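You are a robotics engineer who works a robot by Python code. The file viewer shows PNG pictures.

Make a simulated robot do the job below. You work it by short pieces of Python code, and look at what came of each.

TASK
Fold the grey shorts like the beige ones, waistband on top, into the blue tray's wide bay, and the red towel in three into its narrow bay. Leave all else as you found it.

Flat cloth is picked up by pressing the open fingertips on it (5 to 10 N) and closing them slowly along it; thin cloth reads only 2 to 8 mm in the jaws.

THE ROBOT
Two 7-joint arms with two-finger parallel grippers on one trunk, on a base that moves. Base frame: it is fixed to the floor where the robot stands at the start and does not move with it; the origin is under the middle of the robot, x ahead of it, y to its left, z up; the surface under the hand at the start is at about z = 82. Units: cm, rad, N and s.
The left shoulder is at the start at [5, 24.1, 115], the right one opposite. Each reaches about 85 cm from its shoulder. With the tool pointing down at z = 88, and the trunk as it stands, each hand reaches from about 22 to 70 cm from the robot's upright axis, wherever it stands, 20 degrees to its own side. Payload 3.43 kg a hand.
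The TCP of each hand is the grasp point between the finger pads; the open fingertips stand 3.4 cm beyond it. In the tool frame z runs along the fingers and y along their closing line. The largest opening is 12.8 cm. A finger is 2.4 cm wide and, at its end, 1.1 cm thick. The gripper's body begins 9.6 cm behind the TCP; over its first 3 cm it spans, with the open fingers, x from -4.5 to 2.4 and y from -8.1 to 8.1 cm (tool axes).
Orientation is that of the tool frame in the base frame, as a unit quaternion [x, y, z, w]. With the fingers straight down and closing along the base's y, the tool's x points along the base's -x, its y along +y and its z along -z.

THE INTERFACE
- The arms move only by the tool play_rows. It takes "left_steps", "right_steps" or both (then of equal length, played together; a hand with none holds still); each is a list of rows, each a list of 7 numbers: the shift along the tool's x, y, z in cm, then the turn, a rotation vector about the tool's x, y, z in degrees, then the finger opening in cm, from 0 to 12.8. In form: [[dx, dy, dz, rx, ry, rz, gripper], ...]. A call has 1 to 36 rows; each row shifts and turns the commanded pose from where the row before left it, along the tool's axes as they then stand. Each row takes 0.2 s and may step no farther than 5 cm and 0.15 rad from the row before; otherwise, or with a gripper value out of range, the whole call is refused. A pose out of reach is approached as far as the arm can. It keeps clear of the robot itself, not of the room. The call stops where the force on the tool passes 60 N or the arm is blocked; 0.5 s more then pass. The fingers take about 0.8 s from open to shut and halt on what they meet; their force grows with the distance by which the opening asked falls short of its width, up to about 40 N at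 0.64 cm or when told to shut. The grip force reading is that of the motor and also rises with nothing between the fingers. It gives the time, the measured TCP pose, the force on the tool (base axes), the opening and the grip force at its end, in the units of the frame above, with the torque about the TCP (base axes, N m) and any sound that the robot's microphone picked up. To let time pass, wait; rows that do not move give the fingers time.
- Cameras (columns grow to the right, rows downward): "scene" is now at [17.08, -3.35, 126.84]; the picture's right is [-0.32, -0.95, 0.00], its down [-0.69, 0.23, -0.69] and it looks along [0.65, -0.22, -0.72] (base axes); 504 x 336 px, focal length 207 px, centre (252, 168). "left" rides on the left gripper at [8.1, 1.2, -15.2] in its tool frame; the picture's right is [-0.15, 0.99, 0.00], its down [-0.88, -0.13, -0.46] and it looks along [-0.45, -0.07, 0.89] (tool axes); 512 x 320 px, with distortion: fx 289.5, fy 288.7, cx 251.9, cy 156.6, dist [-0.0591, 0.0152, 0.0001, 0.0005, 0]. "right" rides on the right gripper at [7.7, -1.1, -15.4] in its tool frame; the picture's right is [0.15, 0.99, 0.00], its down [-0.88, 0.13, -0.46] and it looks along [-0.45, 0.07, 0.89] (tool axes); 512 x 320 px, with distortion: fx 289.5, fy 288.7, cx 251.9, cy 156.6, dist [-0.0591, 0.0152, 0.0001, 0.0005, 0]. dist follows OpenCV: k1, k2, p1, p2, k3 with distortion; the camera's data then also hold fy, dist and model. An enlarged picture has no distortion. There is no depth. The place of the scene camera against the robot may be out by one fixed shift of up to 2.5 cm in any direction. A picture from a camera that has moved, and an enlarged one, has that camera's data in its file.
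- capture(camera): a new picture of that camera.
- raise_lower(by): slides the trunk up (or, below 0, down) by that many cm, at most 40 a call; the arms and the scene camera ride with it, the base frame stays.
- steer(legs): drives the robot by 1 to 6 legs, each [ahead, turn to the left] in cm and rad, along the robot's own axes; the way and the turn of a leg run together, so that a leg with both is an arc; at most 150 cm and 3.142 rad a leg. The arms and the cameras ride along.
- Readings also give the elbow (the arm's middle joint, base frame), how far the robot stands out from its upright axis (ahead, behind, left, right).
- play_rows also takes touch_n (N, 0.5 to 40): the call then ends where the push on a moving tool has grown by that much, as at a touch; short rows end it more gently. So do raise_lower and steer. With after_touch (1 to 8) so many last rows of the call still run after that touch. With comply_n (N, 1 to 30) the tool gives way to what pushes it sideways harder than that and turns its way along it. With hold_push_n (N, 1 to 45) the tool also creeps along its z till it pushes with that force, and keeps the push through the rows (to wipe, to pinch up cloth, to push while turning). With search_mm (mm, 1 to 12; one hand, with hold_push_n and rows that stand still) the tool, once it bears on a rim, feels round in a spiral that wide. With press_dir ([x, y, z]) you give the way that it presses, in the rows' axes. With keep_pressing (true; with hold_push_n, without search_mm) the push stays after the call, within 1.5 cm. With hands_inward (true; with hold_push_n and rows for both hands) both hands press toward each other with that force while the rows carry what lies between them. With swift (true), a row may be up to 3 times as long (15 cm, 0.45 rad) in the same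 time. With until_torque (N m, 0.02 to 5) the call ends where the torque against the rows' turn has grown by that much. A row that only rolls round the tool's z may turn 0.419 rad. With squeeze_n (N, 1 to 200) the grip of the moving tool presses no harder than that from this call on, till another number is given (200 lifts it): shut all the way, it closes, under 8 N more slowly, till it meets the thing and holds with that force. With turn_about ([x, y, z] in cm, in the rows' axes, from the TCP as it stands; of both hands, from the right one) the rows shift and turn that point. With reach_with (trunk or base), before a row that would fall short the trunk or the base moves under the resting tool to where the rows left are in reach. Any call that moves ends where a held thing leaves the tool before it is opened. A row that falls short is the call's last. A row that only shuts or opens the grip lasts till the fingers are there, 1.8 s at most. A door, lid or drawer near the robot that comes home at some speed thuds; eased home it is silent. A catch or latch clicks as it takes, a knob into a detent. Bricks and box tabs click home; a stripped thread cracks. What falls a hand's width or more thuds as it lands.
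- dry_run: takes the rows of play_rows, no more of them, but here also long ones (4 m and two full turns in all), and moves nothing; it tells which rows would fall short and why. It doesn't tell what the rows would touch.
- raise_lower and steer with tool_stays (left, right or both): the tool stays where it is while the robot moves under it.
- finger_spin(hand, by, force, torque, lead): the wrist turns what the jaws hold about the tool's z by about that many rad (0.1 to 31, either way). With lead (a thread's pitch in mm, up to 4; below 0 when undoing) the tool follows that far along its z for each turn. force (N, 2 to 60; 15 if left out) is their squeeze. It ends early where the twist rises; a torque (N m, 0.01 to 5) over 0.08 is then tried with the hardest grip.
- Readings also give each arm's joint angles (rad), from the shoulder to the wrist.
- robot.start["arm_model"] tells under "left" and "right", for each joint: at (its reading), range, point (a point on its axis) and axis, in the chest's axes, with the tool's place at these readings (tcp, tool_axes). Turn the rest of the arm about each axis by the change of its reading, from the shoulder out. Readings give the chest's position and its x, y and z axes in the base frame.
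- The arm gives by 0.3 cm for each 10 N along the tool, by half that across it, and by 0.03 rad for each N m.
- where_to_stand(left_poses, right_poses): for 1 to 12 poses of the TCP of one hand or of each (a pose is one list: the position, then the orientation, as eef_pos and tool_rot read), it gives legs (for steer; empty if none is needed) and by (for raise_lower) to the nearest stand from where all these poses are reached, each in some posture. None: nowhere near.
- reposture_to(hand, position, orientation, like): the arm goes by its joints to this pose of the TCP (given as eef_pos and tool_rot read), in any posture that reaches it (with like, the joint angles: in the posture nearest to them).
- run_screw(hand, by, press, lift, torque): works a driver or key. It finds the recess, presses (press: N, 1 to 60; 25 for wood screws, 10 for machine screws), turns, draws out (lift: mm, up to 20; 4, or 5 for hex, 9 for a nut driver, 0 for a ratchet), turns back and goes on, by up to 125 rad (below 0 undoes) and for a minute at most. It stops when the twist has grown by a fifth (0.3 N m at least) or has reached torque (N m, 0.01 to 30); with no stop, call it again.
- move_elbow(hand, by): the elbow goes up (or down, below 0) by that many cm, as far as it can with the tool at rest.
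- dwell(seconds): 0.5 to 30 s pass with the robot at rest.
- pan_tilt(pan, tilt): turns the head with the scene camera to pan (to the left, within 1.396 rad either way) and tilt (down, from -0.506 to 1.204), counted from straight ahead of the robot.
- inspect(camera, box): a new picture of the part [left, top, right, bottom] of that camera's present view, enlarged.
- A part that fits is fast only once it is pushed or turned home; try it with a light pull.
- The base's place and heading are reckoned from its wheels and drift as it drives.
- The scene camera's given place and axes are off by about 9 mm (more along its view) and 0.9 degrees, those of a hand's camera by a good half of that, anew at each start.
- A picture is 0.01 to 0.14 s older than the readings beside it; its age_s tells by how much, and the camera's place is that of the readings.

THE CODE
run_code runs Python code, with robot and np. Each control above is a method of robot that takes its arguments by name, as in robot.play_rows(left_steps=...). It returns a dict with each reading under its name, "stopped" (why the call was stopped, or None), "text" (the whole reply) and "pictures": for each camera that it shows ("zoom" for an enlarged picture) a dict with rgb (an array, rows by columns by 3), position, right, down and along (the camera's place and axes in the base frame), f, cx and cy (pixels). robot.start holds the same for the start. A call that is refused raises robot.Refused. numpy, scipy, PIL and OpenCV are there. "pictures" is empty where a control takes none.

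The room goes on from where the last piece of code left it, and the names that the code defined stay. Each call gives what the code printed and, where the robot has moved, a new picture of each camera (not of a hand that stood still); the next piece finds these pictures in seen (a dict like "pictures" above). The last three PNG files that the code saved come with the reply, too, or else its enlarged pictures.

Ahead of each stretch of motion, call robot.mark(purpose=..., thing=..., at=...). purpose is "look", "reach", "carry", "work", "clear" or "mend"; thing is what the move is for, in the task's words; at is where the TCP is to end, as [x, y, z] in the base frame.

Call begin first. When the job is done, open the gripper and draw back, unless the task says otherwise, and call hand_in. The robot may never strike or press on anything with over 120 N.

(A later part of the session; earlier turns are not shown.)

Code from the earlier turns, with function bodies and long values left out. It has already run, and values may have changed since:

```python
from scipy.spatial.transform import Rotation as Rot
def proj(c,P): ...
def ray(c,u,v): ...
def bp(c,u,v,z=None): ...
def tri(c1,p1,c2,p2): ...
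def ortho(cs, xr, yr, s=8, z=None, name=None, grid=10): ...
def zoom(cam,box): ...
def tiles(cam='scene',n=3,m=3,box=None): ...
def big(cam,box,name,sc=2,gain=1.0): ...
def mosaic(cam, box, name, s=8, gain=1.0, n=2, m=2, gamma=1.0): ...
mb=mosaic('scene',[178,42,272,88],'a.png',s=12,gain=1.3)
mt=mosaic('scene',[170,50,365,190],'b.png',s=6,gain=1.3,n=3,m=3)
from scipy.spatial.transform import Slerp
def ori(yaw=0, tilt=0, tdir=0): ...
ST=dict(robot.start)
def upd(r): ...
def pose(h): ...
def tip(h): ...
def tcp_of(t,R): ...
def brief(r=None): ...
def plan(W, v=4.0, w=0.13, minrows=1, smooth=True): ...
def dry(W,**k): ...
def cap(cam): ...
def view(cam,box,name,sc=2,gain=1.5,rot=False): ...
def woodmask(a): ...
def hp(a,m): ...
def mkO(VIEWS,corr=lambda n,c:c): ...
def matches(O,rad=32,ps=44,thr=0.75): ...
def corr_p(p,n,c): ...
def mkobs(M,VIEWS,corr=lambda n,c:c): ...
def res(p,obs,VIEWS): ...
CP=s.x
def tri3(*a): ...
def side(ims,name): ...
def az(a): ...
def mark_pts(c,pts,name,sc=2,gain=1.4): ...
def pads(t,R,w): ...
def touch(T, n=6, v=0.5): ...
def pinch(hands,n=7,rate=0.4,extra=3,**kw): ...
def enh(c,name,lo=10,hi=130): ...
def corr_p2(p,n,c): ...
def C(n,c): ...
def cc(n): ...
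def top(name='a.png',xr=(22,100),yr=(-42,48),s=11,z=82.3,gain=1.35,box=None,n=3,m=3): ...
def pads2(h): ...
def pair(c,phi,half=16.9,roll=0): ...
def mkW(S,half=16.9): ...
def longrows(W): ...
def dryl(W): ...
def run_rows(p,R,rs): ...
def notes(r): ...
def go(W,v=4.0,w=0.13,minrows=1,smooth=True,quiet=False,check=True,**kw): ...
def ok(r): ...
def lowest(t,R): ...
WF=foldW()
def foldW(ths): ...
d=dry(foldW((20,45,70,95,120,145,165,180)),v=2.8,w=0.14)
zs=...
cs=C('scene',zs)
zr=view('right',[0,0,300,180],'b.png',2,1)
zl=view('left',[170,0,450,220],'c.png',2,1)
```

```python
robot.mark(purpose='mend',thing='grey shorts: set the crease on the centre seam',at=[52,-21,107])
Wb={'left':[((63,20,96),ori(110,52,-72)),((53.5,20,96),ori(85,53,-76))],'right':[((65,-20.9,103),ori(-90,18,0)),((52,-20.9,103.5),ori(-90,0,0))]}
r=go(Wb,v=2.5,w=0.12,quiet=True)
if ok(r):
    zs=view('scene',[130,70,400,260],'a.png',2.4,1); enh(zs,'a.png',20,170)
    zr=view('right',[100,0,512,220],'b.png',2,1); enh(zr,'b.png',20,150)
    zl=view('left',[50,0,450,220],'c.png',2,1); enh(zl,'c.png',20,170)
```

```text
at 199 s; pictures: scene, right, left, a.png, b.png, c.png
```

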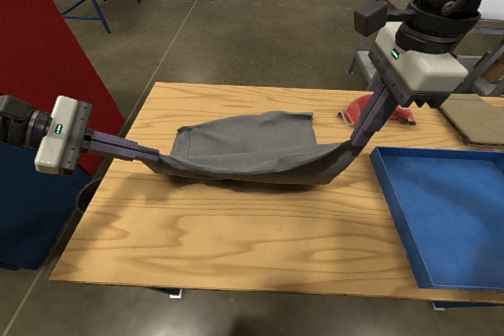

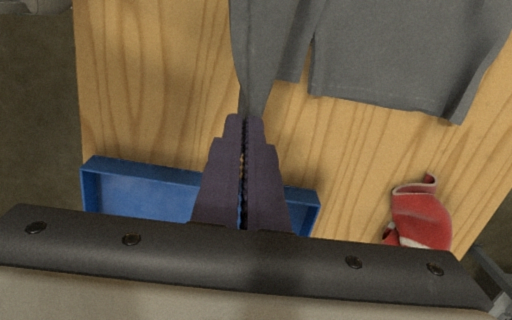

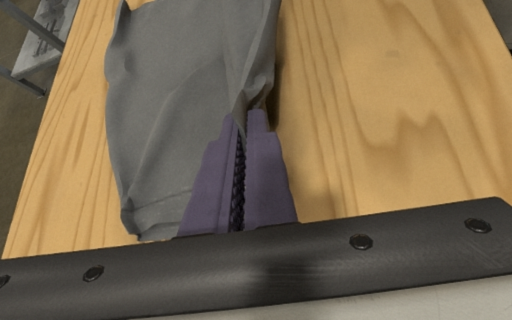

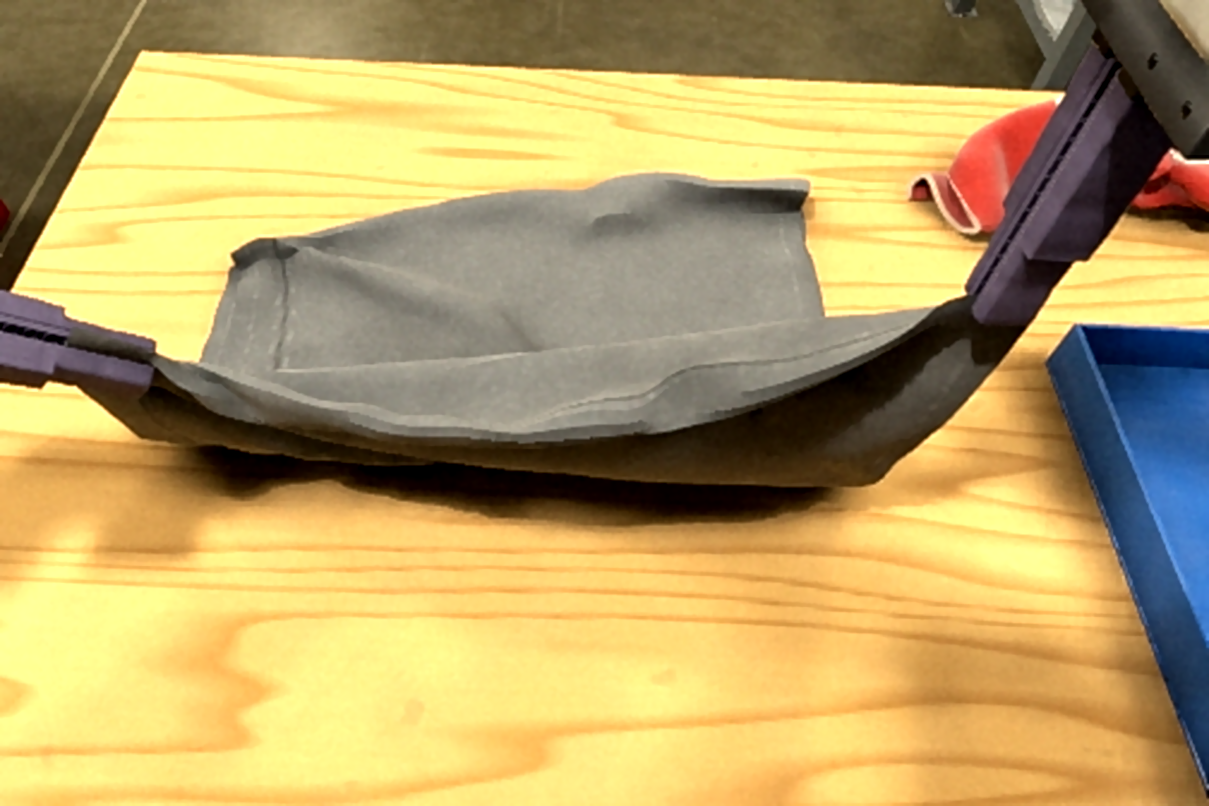

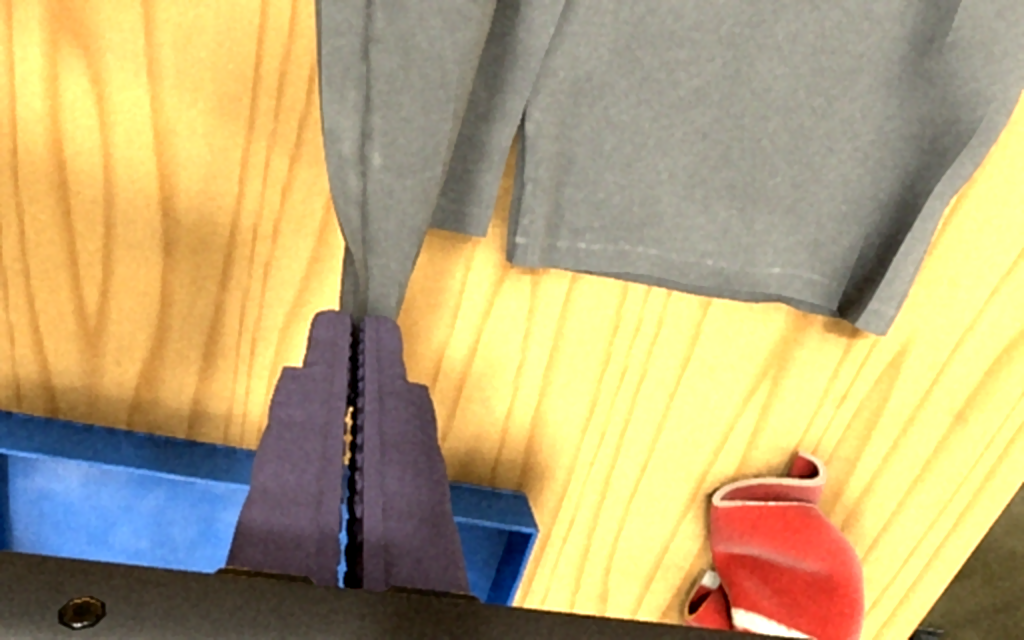

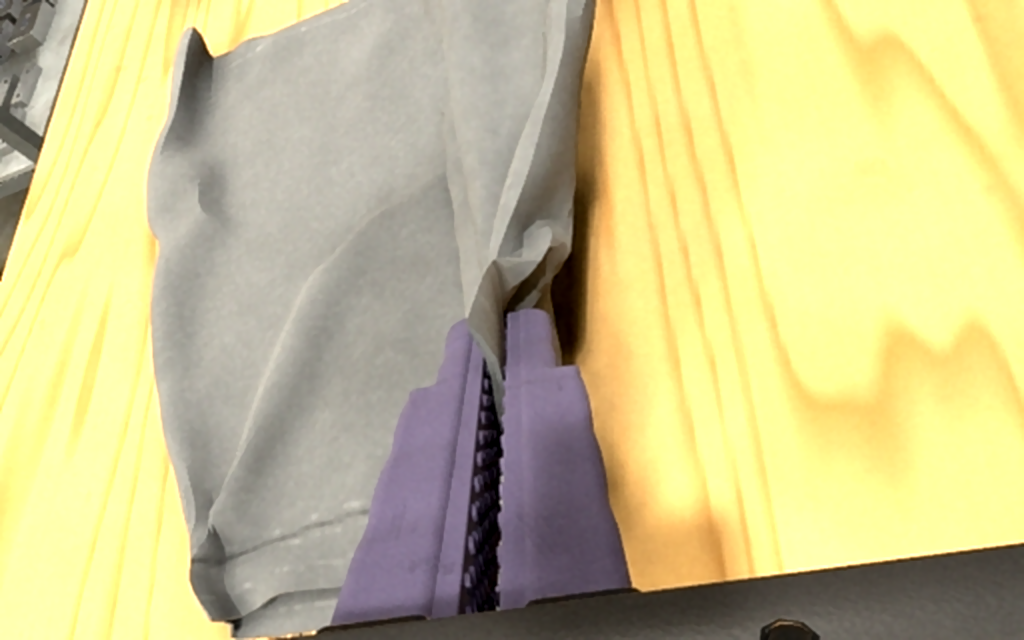

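```python
robot.mark(purpose='work',thing='grey shorts: fold leg on leg',at=[81.5,-21.5,86.5])
WF={'left':[((60,20,93),ori(110,52,-72)),((67,20,88.5),ori(140,50,-66)),((72.5,20,85.3),ori(165,49,-62)),((76.3,20,84.5),ori(175,48,-60))],
    'right':[((59,-21,100.5),ori(-90,8,0)),((70,-21.2,92),ori(-90,28,0)),((78,-21.4,85.3),ori(-90,42,0)),((84,-21.4,84.2),ori(-90,47,0))]}
r=go(WF,v=2.2,w=0.12)
if ok(r):
    ts=top(xr=(50,100),yr=(-35,35),s=14,z=83)
    zr=view('right',[0,0,400,220],'b.png',2,1); enh(zr,'b.png',20,150)
    zl=view('left',[100,0,500,240],'c.png',2,1); enh(zl,'c.png',20,170)
```

```text
t 203.4 stopped: None base [7.9, -0.16, -0.004] chest [7.91, 0.0, 122.57]
  left tip [76.2 19.9 84.5] z [ 0.37 -0.64 -0.67] y [-0.23 -0.76  0.61] F [-1.6, -1.0, 1.7] w 0.36 gf 17.2 q [1.26, 0.58, -1.71, 0.72, 2.55, -0.82, 2.66]
  right tip [ 83.9 -21.6  84.1] z [ 0.73 -0.01 -0.69] y [ 0.69 -0.    0.73] F [-0.8, 0.2, 1.4] w 0.24 gf 40.1 q [1.24, 0.45, -1.65, 1.02, -2.47, 0.66, -0.49]
  > left joints allow a turn about the tool's z of: [5.76, -0.349]
  > right joints allow a turn about the tool's z of: [4.014, -3.142]
at 203 s; pictures: scene, right, left, a.png, b.png, c.png
```

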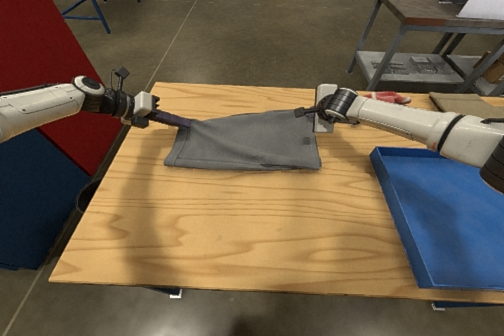

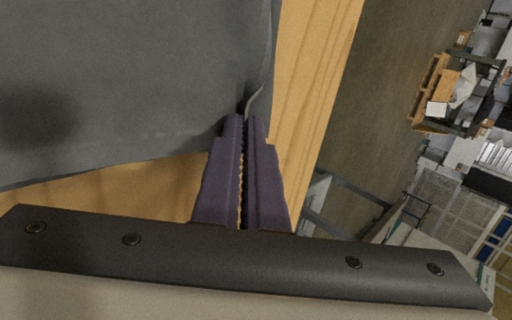

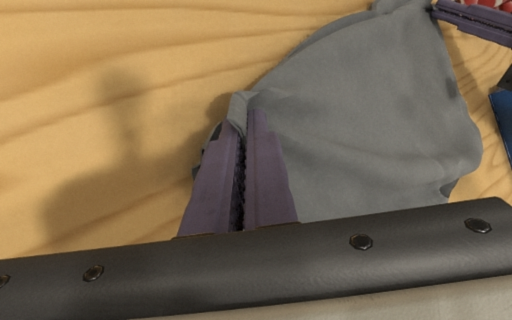

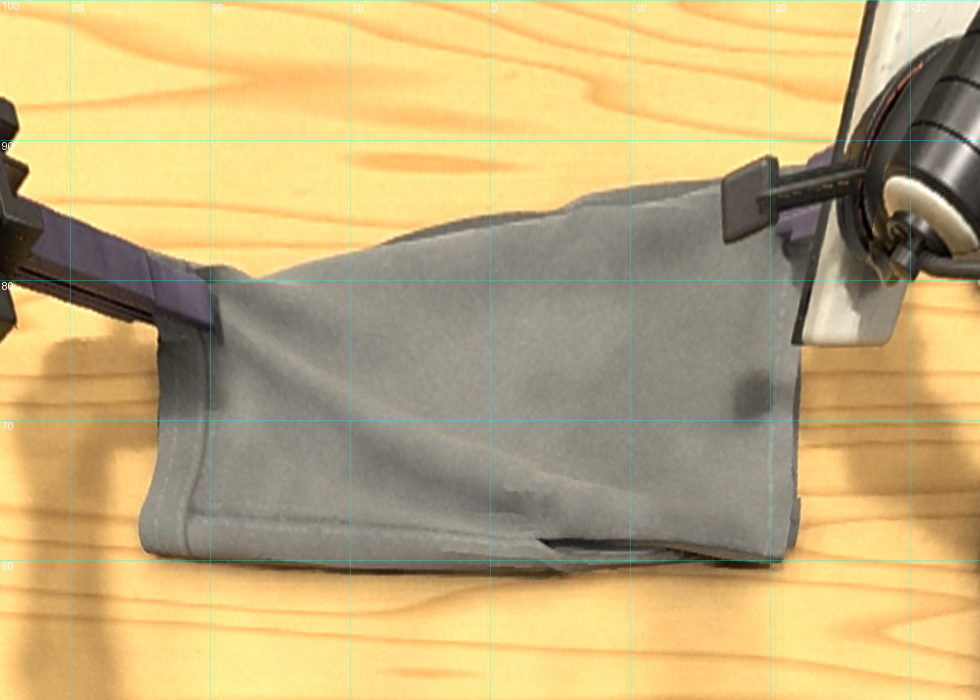

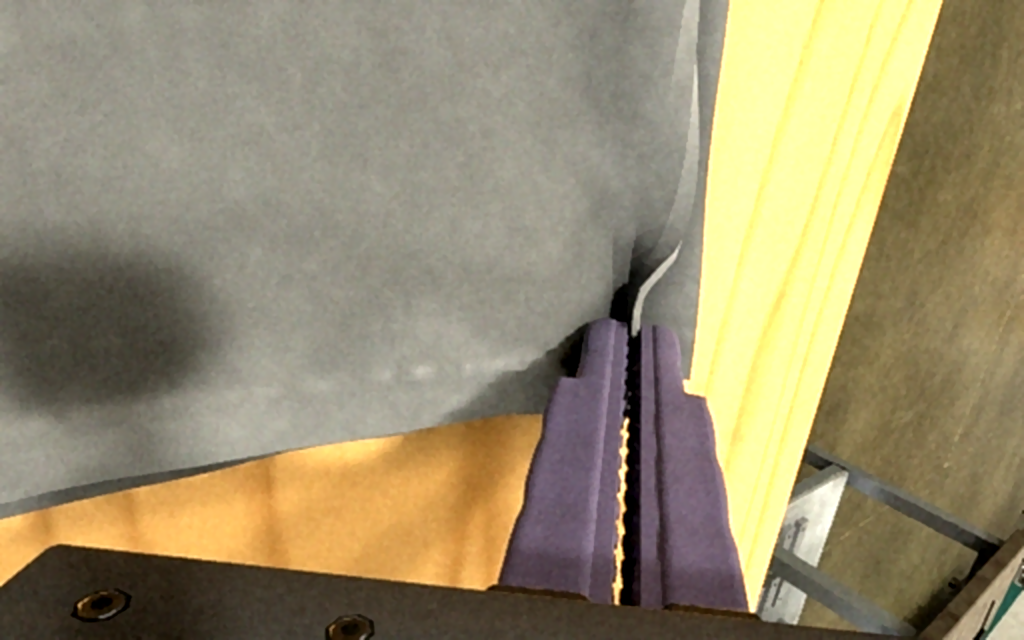

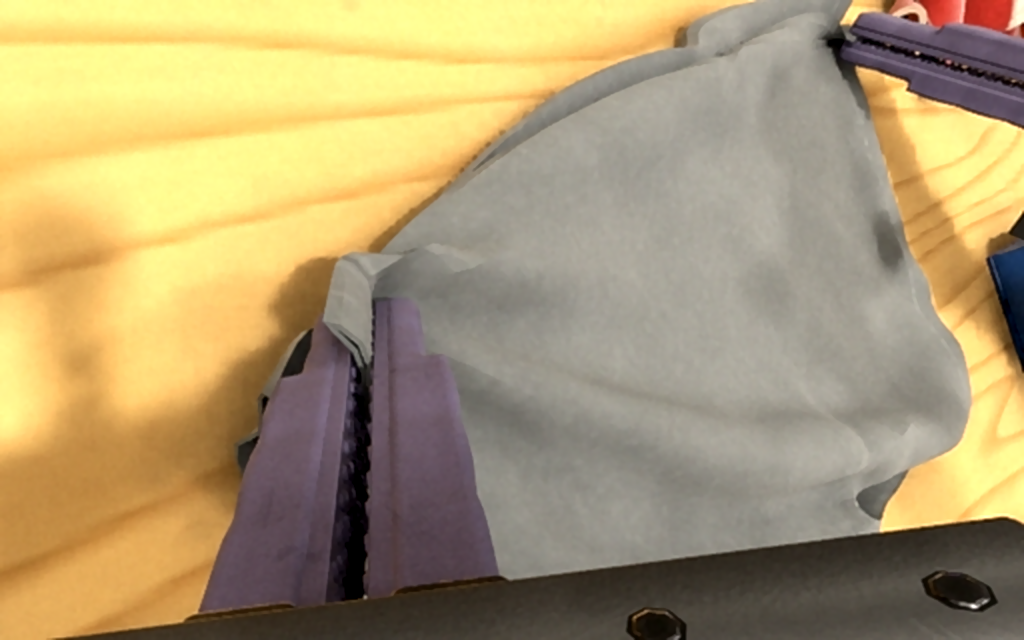

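```python
robot.mark(purpose='clear',thing='grey shorts',at=[80,-22,94])
tl,tr=tip('left'),tip('right'); zL=pose('left')[1].apply([0,0,1])
r=go({'left':[(tl+[0.3,0,0.4],None,1.6)],'right':[(tr+[0.3,0,0.5],None,2.0)]},minrows=4,quiet=True)
W={'left':[(tl+[0.5,0,0.4]-3*zL,None,1.8),(tl-7*zL+[0,0,1],None,2.5),((66,28,96),ori(150,38,-58),3)],
   'right':[(tr+[3.5,0,0.4],ori(-90,50,0),2.0),(tr+[4.5,0,3],ori(-90,52,0),2.5),((80,-22,96),ori(-90,45,0),3)]}
r=go(W,v=[1.2,1.8,3.5])
if ok(r):
    ts=top(xr=(50,100),yr=(-35,35),s=14,z=83)
    enh(view('scene',[150,105,240,180],'b.png',2,1),'b.png',30,170)
    enh(view('scene',[240,100,340,180],'c.png',2,1),'c.png',30,170)
```

```text
t 207.8 stopped: None base [7.89, -0.16, -0.004] chest [7.87, -0.01, 122.65]
  left tip [66.1 28.  96.1] z [ 0.32 -0.52 -0.79] y [-0.55 -0.78  0.29] F [-0.5, -0.5, 0.5] w 3.04 gf 0.1 q [1.63, 1.08, -1.82, 1.45, 2.13, -0.89, 2.75]
  right tip [ 79.9 -21.9  96.1] z [ 0.71 -0.01 -0.71] y [0.71 0.   0.71] F [-0.3, 0.4, 0.7] w 3.04 gf 0.0 q [1.46, 0.66, -1.64, 1.44, -2.32, 0.94, -0.51]
  > left joints allow a turn about the tool's z of: [5.76, -0.524]
  > right joints allow a turn about the tool's z of: [4.189, -2.967]
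at 208 s; pictures: scene, right, left, a.png, b.png, c.png
```

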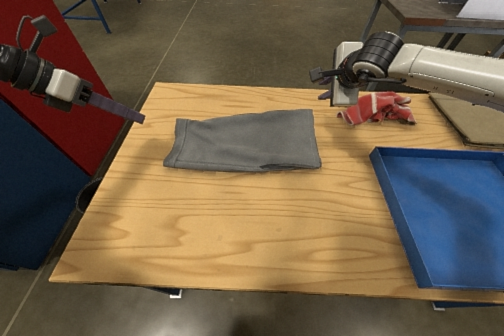

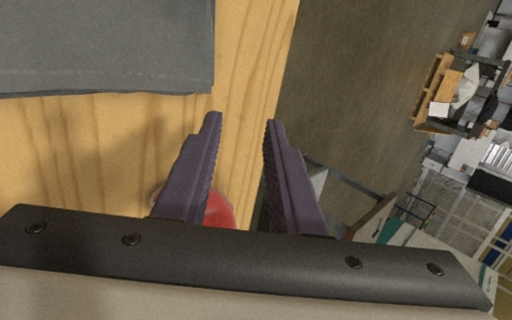

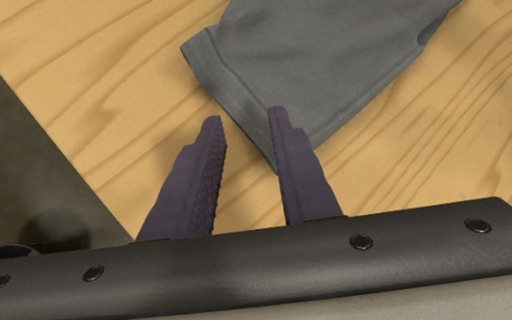

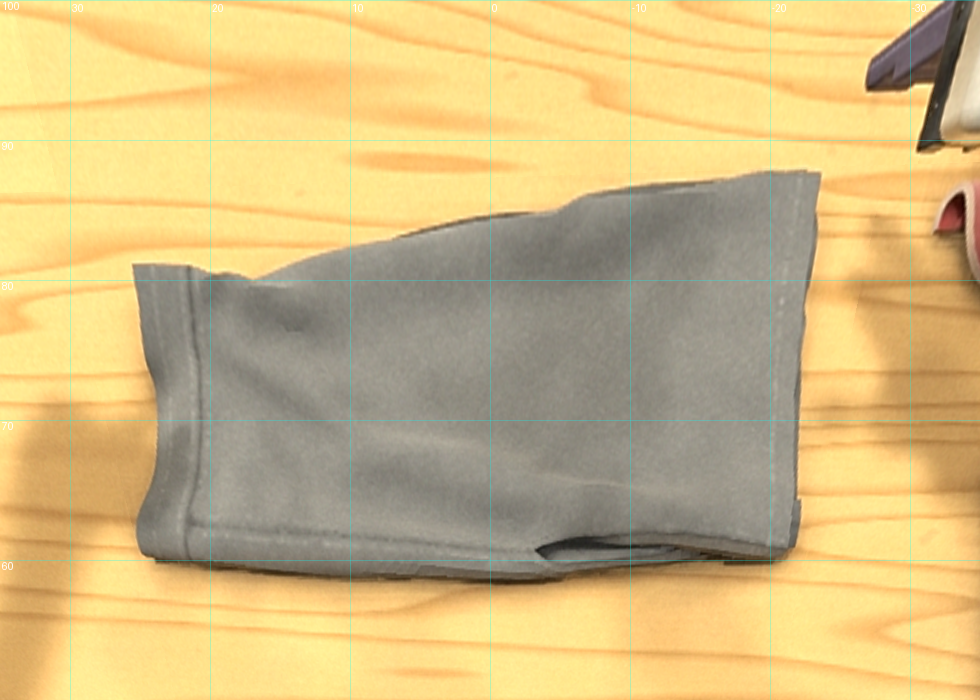

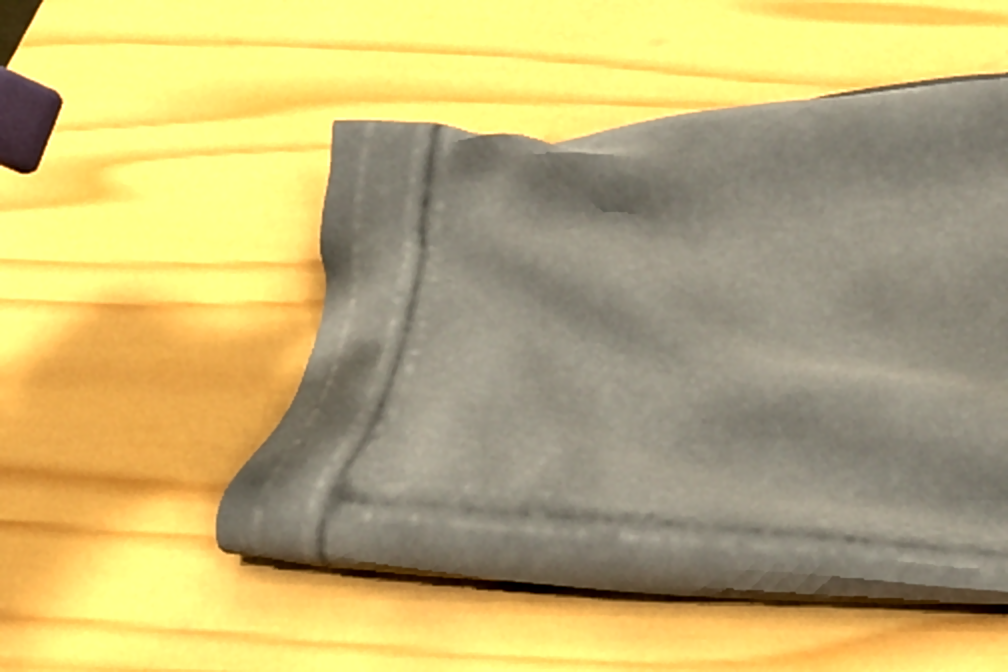

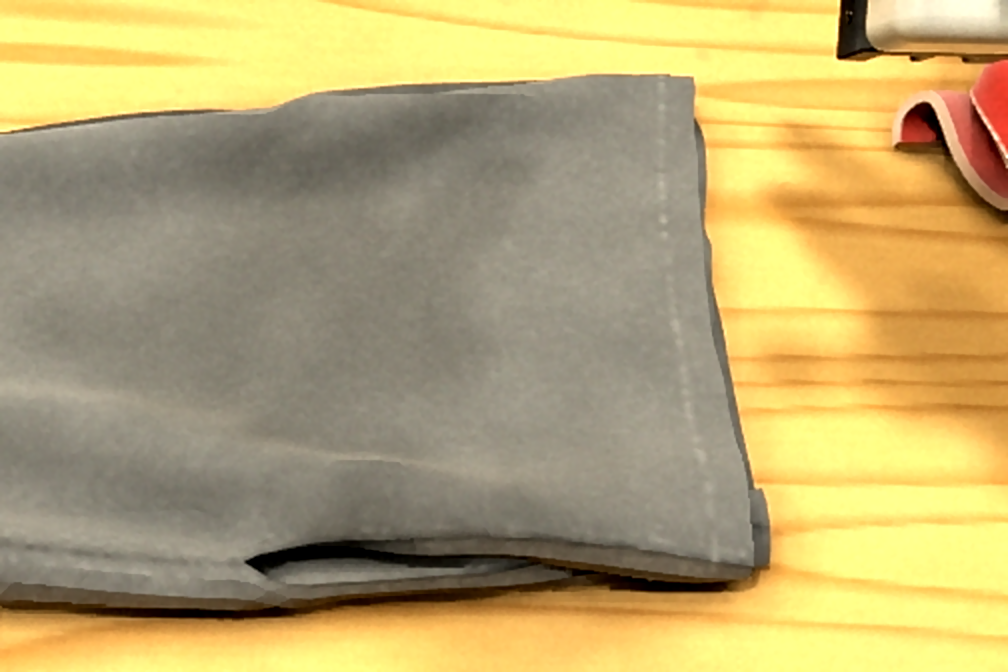

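```python
cb=corr_p(CP,'scene',mb)
b0=bp(cb,578,503,82.1); print('bottom near-left',b0.round(1))
for z in(84,84.5,85,85.5,86): print(z,bp(cb,580,442,z).round(1))
for nm,p,z in(('top near-left',(580,442),85.2),('top near-right',(1035,210),85.2),('waist left',(72,245),85.2),('waist right',(410,112),85.2),('low far-left',(100,297),82.3),('hem1',(685,97),83.6),('hem2',(730,100),82.6),('hem1 in',(582,140),83.6)): print(nm,bp(cb,*p,z).round(1))
zl=view('left',[160,0,340,190],'a.png',2.5,1); enh(zl,'a.png',20,170)
c1=corr_p(CP,'scene',mt)
for nm,p,z in(('wide far-right floor',(457,207),82.4),('wide near-left top',(560,733),86.3),('near-left bottom',(553,797),82),('far-right top',(636,50),86.3),('narrow far-right floor',(632,104),82.4),('div far top',(460,158),86.3),('div near top',(935,343),86.3),('near-right top',(1087,194),86.3)): print(nm,bp(c1,*p,z).round(1))
```

```text
bottom near-left [ 72.  -72.3  82.1]
84 [ 72.3 -73.   84. ]
84.5 [ 71.6 -72.2  84.5]
85 [ 70.9 -71.4  85. ]
85.5 [ 70.2 -70.7  85.5]
86 [ 69.5 -69.9  86. ]
top near-left [ 70.6 -71.1  85.2]
top near-right [ 69.2 -97.8  85.2]
waist left [ 96.3 -71.4  85.2]
waist right [ 95.5 -89.5  85.2]
low far-left [ 97.7 -73.2  82.3]
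hem1 [  90.6 -101.8   83.6]
hem2 [  90.6 -105.1   82.6]
hem1 in [ 90.9 -95.1  83.6]
wide far-right floor [ 64.5 -76.8  82.4]
wide near-left top [ 29.8 -37.2  86.3]
near-left bottom [ 29.7 -37.1  82. ]
far-right top [  64.1 -100.1   86.3]
narrow far-right floor [ 63.7 -99.5  82.4]
div far top [ 63.9 -76.3  86.3]
div near top [ 28.6 -74.8  86.3]
near-right top [ 27.4 -98.6  86.3]
at 208 s; pictures: a.png
```

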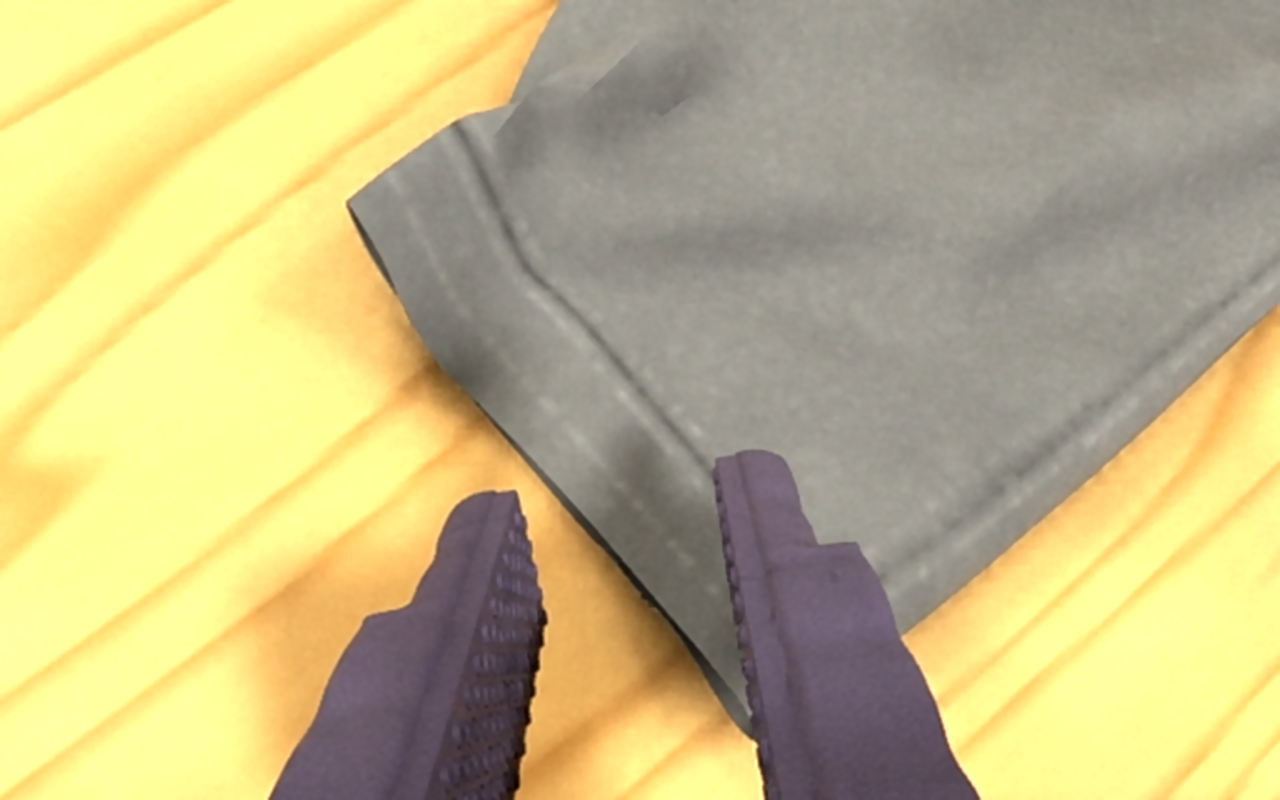

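```python
RLp=ori(0,8,0); RRp=ori(0,42,0)
W={'left':[((71,26,97),ori(75,20,-45),4),((73.6,22.4,97.5),RLp,4.8)],
   'right':[((66,-2,98),ori(-45,43,0),4),((63.0,22.3,97),RRp,4.8)]}
d=dry(W,v=3.5,w=0.14)
if 'every row' in d['text']:
    robot.mark(purpose='reach',thing='grey shorts, waistband',at=[73.5,22.4,86])
    r=go(W,v=3.5,w=0.14,quiet=True)
    if ok(r):
        r=upd(robot.raise_lower(by=-8)); brief(r)
        zl=view('left',[100,0,400,220],'a.png',2.2,1); enh(zl,'a.png',20,170)
        zr=view('right',[100,0,400,220],'b.png',2.2,1); enh(zr,'b.png',20,170)
```

```text
20 rows: right hand would fall short: row 19, 20 (row 19: the arm would meet the robot's body; short by 2.5 cm and 0.07 rad; no clear posture reaches the last pose from here; it does with the tool turned by [0.192, 0.0, 0.175] rad about the base axes; with reach_with the robot looks for a place from which the rows are in reach)
at 208 s; pictures: scene
```

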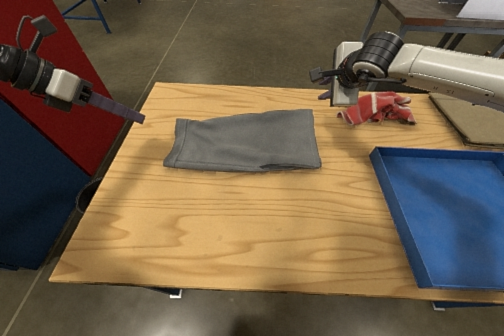

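```python
for tl_,td,yw in((35,15,15),(30,15,15),(30,10,10),(25,0,0),(35,20,20),(38,15,15),(28,20,20),(20,10,10)):
    W={'left':[((71,26,97),ori(75,20,-45),4),((73.6,22.4,95),RLp,4.8)],
       'right':[((66,-2,98),ori(-45,43,0),4),((63.5,22.3,95),ori(yw,tl_,td),4.8),((63.5,22.3,90.5),ori(yw,tl_,td),4.8)]}
    W['left'].append(((73.6,22.4,90.5),RLp,4.8))
    print(tl_,td,yw,end=' '); d=dry(W,v=3.5,w=0.14)
```

```text
35 15 15 21 rows: right hand would fall short: row 18, 19, 20, 21 (row 18: the arm would meet the robot's body; short by 1.0 cm and 0.052 rad; no clear posture reaches the last pose from here; it does with the tool turned by [0.209, 0.052, 0.157] rad about the base axes; with reach_with the robot looks for a place from which the rows are in reach)
30 15 15 21 rows: right hand would fall short: row 18, 19, 20, 21 (row 18: the arm would meet the robot's body; short by 1.5 cm and 0.087 rad; no clear posture reaches the last pose from here; it does with the tool turned by [0.227, 0.052, 0.122] rad about the base axes; with reach_with the robot looks for a place from which the rows are in reach)
30 10 10 21 rows: right hand would fall short: row 17, 18, 19, 20, 21 (row 17: the arm would meet the robot's body; short by 0.4 cm and 0.017 rad; no clear posture reaches the last pose from here; it does with the tool turned by [0.227, 0.035, 0.122] rad about the base axes; with reach_with the robot looks for a place from which the rows are in reach)
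25 0 0 21 rows: right hand would fall short: row 17, 18, 19, 20, 21 (row 17: the arm would meet the robot's body; short by 2.0 cm and 0.07 rad; no clear posture reaches the last pose from here; it does with the tool turned by [0.471, 0.0, 0.227] rad about the base axes; with reach_with the robot looks for a place from which the rows are in reach)
35 20 20 21 rows: right hand would fall short: row 19, 21 (row 19: the arm would meet the robot's body; short by 1.2 cm and 0.105 rad; no clear posture reaches the last pose from here; it does with the tool turned by [0.209, 0.07, 0.157] rad about the base axes; with reach_with the robot looks for a place from which the rows are in reach)
38 15 15 21 rows: right hand would fall short: row 18, 19, 21 (row 18: the arm would meet the robot's body; short by 1.0 cm and 0.052 rad; no clear posture reaches the last pose from here; it does with the tool turned by [0.087, 0.209, 0.122] rad about the base axes; with reach_with the robot looks for a place from which the rows are in reach)
28 20 20 21 rows: right hand would fall short: row 18, 19, 20, 21 (row 18: the arm would meet the robot's body; short by 0.7 cm and 0.035 rad; no clear posture reaches the last pose from here; it does with the tool turned by [0.209, 0.087, 0.122] rad about the base axes; with reach_with the robot looks for a place from which the rows are in reach)
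20 10 10 21 rows: right hand would fall short: row 17, 18, 19, 20, 21 (row 17: the arm would meet the robot's body; short by 1.0 cm and 0.035 rad; no clear posture reaches the last pose from here; it does with the tool turned by [0.489, 0.087, 0.175] rad about the base axes; with reach_with the robot looks for a place from which the rows are in reach)
at 208 s; pictures: scene
```

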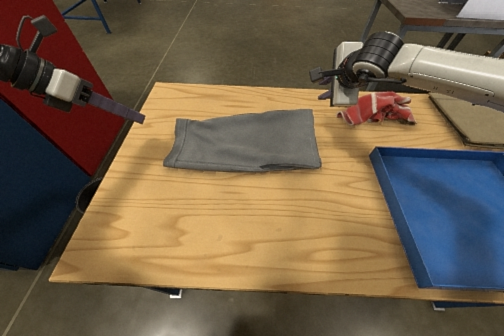

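```python
W={'left':[((62,40,100),ori(100,20,-45),4),((60,45,102),ori(90,20,-45),4.8),((60,45,102),None,4.8)],
   'right':[((66,-2,98),ori(-45,43,0),4),((63.5,22.3,95),ori(0,42,0),4.8),((63.5,22.3,90.5),ori(0,42,0),4.8)]}
d=dry(W,v=3.5,w=0.14)
for nm,Lp,LR,Rp,RR_ in (('left cam far',(74,22.4),ori(175,12,-20),(63.5,22.3),ori(0,42,0)),
                       ('left lean y',(75,22.4),ori(0,15,-70),(63,22.3),ori(10,45,12)),
                       ('left side pinch',(76,21),ori(90,25,-80),(63,22.3),ori(5,42,8)),
                       ('both side pinch',(76,21),ori(90,25,-80),(62,21),ori(-90,40,60))):
    W={'left':[((71,26,97),Slerp([0,1],Rot.concatenate([pose('left')[1],LR]))(0.5),4),((*Lp,95),LR,4.8),((*Lp,90.5),LR,4.8)],
       'right':[((66,-2,98),ori(-45,43,0),4),((*Rp,95),RR_,4.8),((*Rp,90.5),RR_,4.8)]}
    print(nm,end=': '); d=dry(W,v=3.5,w=0.14)
```

```text
16 rows: right hand would fall short: row 13, 14, 15, 16 (row 13: the arm would meet the robot's body; short by 3.2 cm and 0.105 rad; no clear posture reaches the last pose from here; it does with the tool turned by [0.192, 0.0, 0.175] rad about the base axes; with reach_with the robot looks for a place from which the rows are in reach)
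left cam far: 16 rows: left hand would fall short: row 9, 10, 11, 12, 13, 14, 15 (row 9: joint 3, 7 at its end (1 is at the shoulder); short by 0.7 cm and 0.035 rad; another posture of the arm reaches the last pose; with reach_with the robot looks for a place from which the rows are in reach)
right hand would fall short: row 13, 14, 15, 16 (row 13: the arm would meet the robot's body; short by 3.2 cm and 0.105 rad; no clear posture reaches the last pose from here; it does with the tool turned by [0.192, 0.0, 0.175] rad about the base axes; with reach_with the robot looks for a place from which the rows are in reach)
left lean y: 20 rows: right hand would fall short: row 17, 19, 20 (row 17: the arm would meet the robot's body; short by 1.6 cm and 0.07 rad; no clear posture reaches the last pose from here; it does with the tool turned by [0.087, 0.209, 0.14] rad about the base axes; with reach_with the robot looks for a place from which the rows are in reach)
left side pinch: 16 rows: left hand would fall short: row 14, 16 (row 14: joint 4 at its end (1 is at the shoulder); short by 0.4 cm and 0.035 rad; no clear posture reaches the last pose from here; it does with the base 10.0 cm ahead and 0.0 to the left; it does with the tool turned by [0.0, -0.244, 0.105] rad about the base axes; with reach_with the robot looks for a place from which the rows are in reach)
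right hand would fall short: row 13, 14, 16 (row 13: the arm would meet the robot's body; short by 1.8 cm and 0.07 rad; no clear posture reaches the last pose from here; it does with the tool turned by [0.122, 0.192, 0.122] rad about the base axes; with reach_with the robot looks for a place from which the rows are in reach)
both side pinch: 17 rows: left hand would fall short: row 15, 17 (row 15: the arm is stretched; short by 0.4 cm and 0.035 rad; no clear posture reaches the last pose from here; it does with the base 10.0 cm ahead and 0.0 to the left; it does with the tool turned by [0.0, -0.244, 0.105] rad about the base axes; with reach_with the robot looks for a place from which the rows are in reach)
at 208 s; pictures: scene
```

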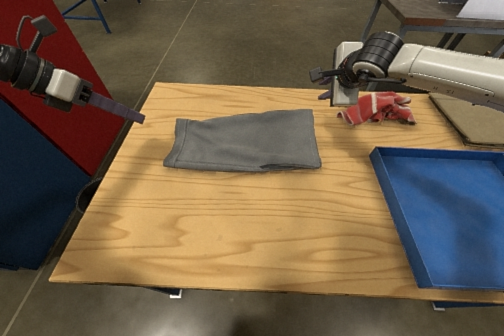

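```python
def virt(W,dx=0,dy=0,dh=0,dz=0):
    # world targets as seen if the base had moved by (dx,dy,dh) and the trunk by dz
    c=np.array([*ST['chest position'][:2],0]); Rz=Rot.from_euler('z',-dh)
    return {h:[(c+Rz.apply(np.array(a[0],float)-c-[dx,dy,0])-[0,0,dz],Rz*a[1],*a[2:]) for a in ws] for h,ws in W.items()}
for dh in(0.25,0.32):
  for nm,Lp,LR,Rp,RR_ in (('A',(75.3,22.3),ori(0,26,0),(62.5,22.3),ori(8,48,8)),('B',(75.3,22.3),ori(0,24,0),(62.5,22.3),ori(12,45,12))):
    W={'left':[((69,32,91),ori(80,25,-30),4),((*Lp,89),LR,4.8),((*Lp,82.5),LR,4.8)],
       'right':[((72,10,91),ori(-35,46,10),4),((*Rp,89),RR_,4.8),((*Rp,82.5),RR_,4.8)]}
    print(dh,nm,end=': '); d=dry(virt(W,0,0,dh,-8),v=3.5,w=0.14)
```

```text
0.25 A: 24 rows: every row is in reach
0.25 B: 24 rows: every row is in reach
0.32 A: 24 rows: every row is in reach
0.32 B: 24 rows: every row is in reach
at 208 s; pictures: scene
```

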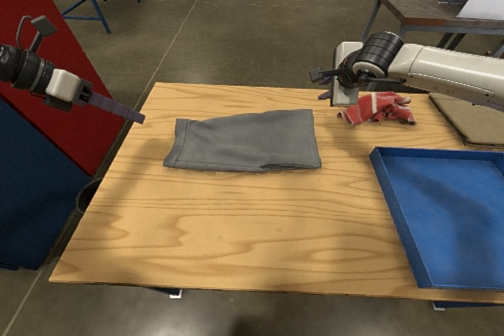

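```python
robot.mark(purpose='reach',thing='grey shorts, waistband',at=[74,22.3,85.6])
r=upd(robot.steer(legs=[[0,0.25]])); brief(r)
RLp=ori(0,25,0); RRp=ori(8,47,8)
W={'left':[((69,32,98),ori(80,25,-30),4),((74.5,22.3,96.5),RLp,4.8)],
   'right':[((72,10,98),ori(-35,46,10),4),((61.5,22.3,96.5),RRp,4.8)]}
if not r['stopped']:
    r=go(W,v=3.5,w=0.14,quiet=True)
    if ok(r):
        r=upd(robot.raise_lower(by=-8)); brief(r)
        zl=view('left',[100,0,400,220],'a.png',2.2,1); enh(zl,'a.png',20,170)
        zr=view('right',[100,0,400,220],'b.png',2.2,1); enh(zr,'b.png',20,170)
```

```text
t 209.3 stopped: None base [7.6, -0.35, 0.249] chest [7.9, 0.02, 122.64]
  left tip [57.4 41.5 96. ] z [ 0.44 -0.43 -0.79] y [-0.34 -0.89  0.29] F [-0.4, -0.3, 1.1] w 3.04 gf 0.1 q [1.63, 1.08, -1.82, 1.45, 2.13, -0.89, 2.75]
  right tip [83.2 -3.5 96. ] z [ 0.68  0.17 -0.71] y [0.69 0.17 0.71] F [1.1, 0.7, 1.0] w 3.04 gf 0.1 q [1.46, 0.66, -1.64, 1.43, -2.31, 0.93, -0.51]
t 215.7 stopped: None base [7.6, -0.35, 0.249] chest [7.9, -0.01, 114.55]
  left tip [74.5 22.3 88.6] z [ 0.43 -0.   -0.9 ] y [ 0.  1. -0.] F [-2.0, -0.4, 1.0] w 4.64 gf 0.2 q [1.68, 0.15, -1.88, 0.93, 1.6, -1.03, 0.58]
  right tip [61.5 22.2 88.5] z [ 0.73  0.1  -0.68] y [-0.14  0.99  0.  ] F [1.9, 0.4, 3.5] w 4.72 gf 0.1 q [1.67, -0.15, -1.92, 1.45, -2.26, 1.4, -1.25]
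at 216 s; pictures: scene, right, left, a.png, b.png
```

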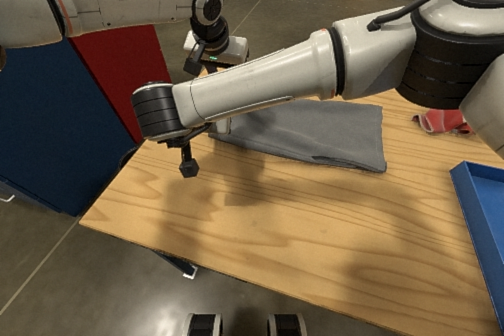

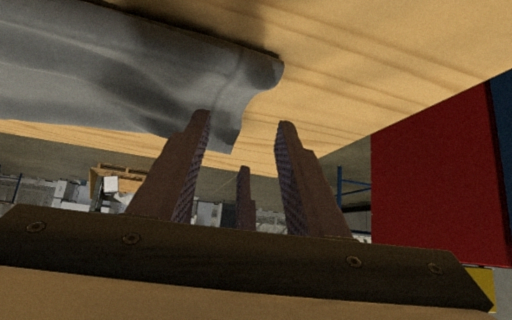

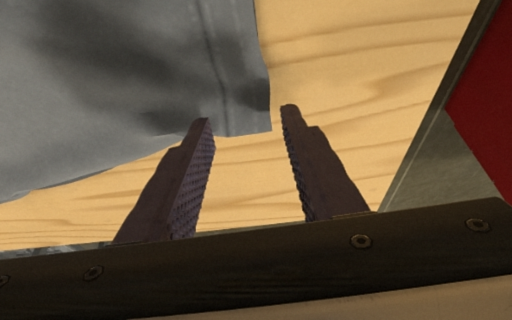

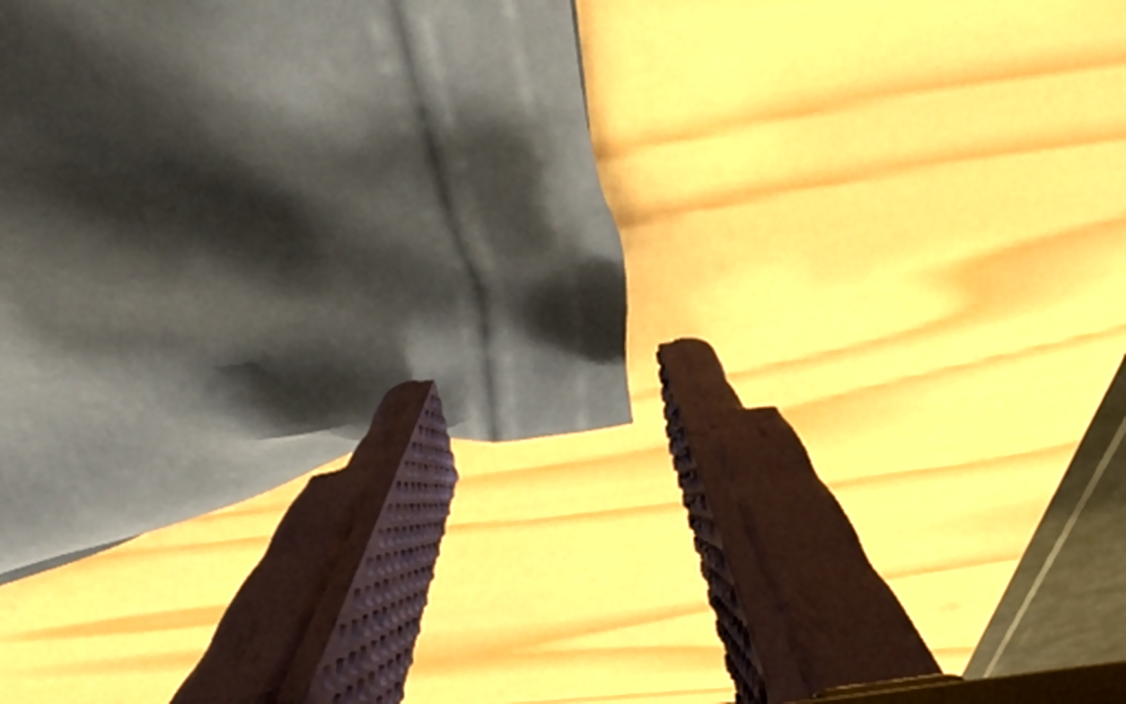

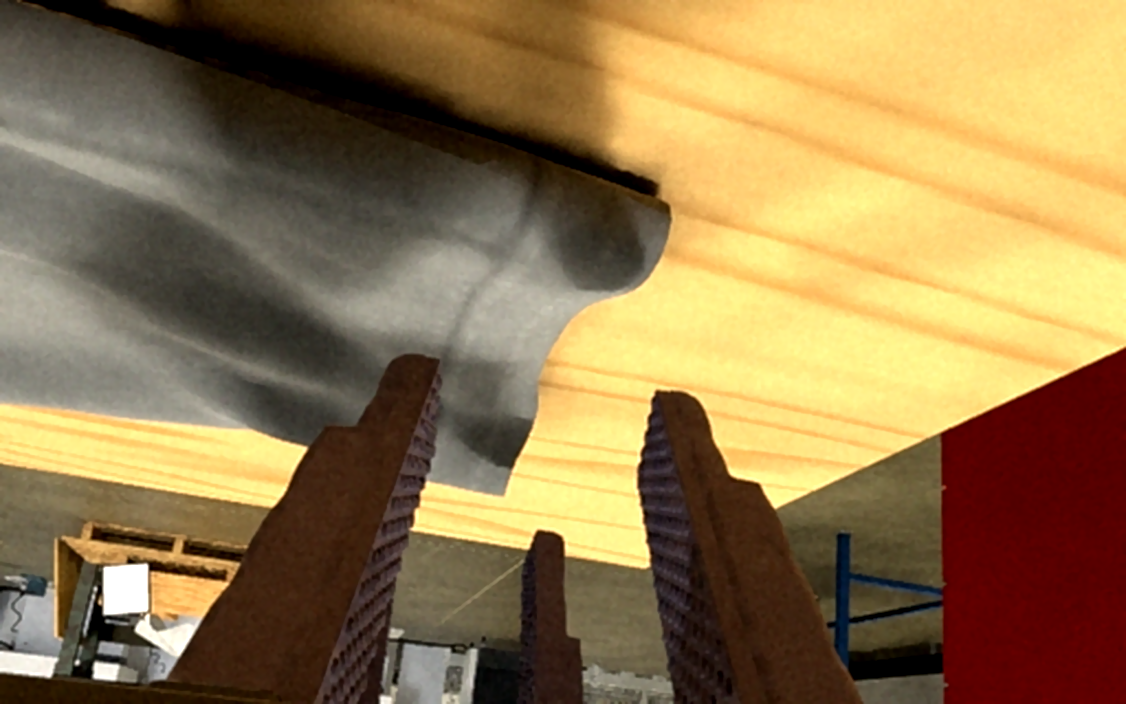

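```python
cl,cr=C('left',zl),C('right',zr)
print('outer corner',tri3((cl,(632,423)),(cr,(505,495))))
print('kink',tri3((cl,(622,240)),(cr,(535,420))))
print('edge',bp(cl,577,0,82.7).round(1),bp(cl,596,150,83.2).round(1),'seam',bp(cl,395,0,82.8).round(1))
print('near corner',bp(cr,655,195,82.3).round(1),bp(cr,670,212,83.2).round(1),bp(cr,625,292,84).round(1),bp(cr,560,335,82.8).round(1))
```

```text
outer corner (array([78. , 24. , 85.7]), [0.01, 0.01])
kink (array([73.6, 24.3, 83.8]), [0.11, 0.11])
edge [68.5 24.1 82.7] [71.5 24.  83.2] seam [67.8 20.5 82.8]
near corner [60.8 24.3 82.3] [60.  24.5 83.2] [62.7 24.3 84. ] [68.3 23.7 82.8]
at 216 s; pictures: none, as the robot has not moved
```

```python
W={'left':[((72.8,22.4,84.6),None,4.8),((76.2,22.4,83.9),None,4.8)],
   'right':[((59.8,22.3,86.6),None,4.8),((63.2,22.4,85.0),None,4.8)]}
r=go(W,v=1.3)
if ok(r):
    r=touch({'left':(76.2,22.4,82.3),'right':(63.3,22.4,82.7)},6,0.5)
    zl=view('left',[130,30,370,200],'a.png',2,1); enh(zl,'a.png',15,150)
    zr=view('right',[130,30,370,200],'b.png',2,1); enh(zr,'b.png',15,150)
```

```text
t 217.5 stopped: None base [7.61, -0.35, 0.249] chest [7.89, 0.01, 114.55]
  left tip [76.1 22.4 83.8] z [ 0.42 -0.01 -0.91] y [ 0.    1.   -0.01] F [-2.6, 0.5, 1.2] w 4.64 gf 0.1 q [1.56, 0.06, -1.85, 0.74, 1.58, -0.98, 0.48]
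  right tip [63.2 22.4 84.9] z [ 0.73  0.1  -0.68] y [-0.13  0.99 -0.  ] F [2.2, 0.2, 1.8] w 4.72 gf 0.0 q [1.6, -0.16, -1.98, 1.36, -2.3, 1.32, -1.25]
  > left joints allow a turn about the tool's z of: [3.491, -2.443]
  > right joints allow a turn about the tool's z of: [4.538, -1.92]
t 219.1 stopped: stopped in row 5 (right hand): the force on the tool changed by as much as was asked; the commanded pose now lies on the row's line, as far along as the tool got base [7.61, -0.35, 0.249] chest [7.86, -0.02, 114.54]
  left tip [76.3 22.4 83.1] z [ 0.43 -0.01 -0.9 ] y [ 0.    1.   -0.01] F [-1.5, 0.1, 4.1] w 4.64 gf 0.0 q [1.54, 0.06, -1.84, 0.72, 1.56, -0.96, 0.48]
  right tip [63.2 22.5 83.4] z [ 0.73  0.1  -0.68] y [-0.14  0.99 -0.  ] F [1.2, -0.4, 5.7] w 4.72 gf 0.1 q [1.57, -0.18, -2.01, 1.33, -2.32, 1.31, -1.23]
  > left joints allow a turn about the tool's z of: [3.491, -2.443]
  > right joints allow a turn about the tool's z of: [4.538, -1.571]
  > stopped in row 5 (right hand): the force on the tool changed by as much as was asked; the commanded pose now lies on the row's line, as far along as the tool got
at 219 s; pictures: scene, right, left, a.png, b.png
```

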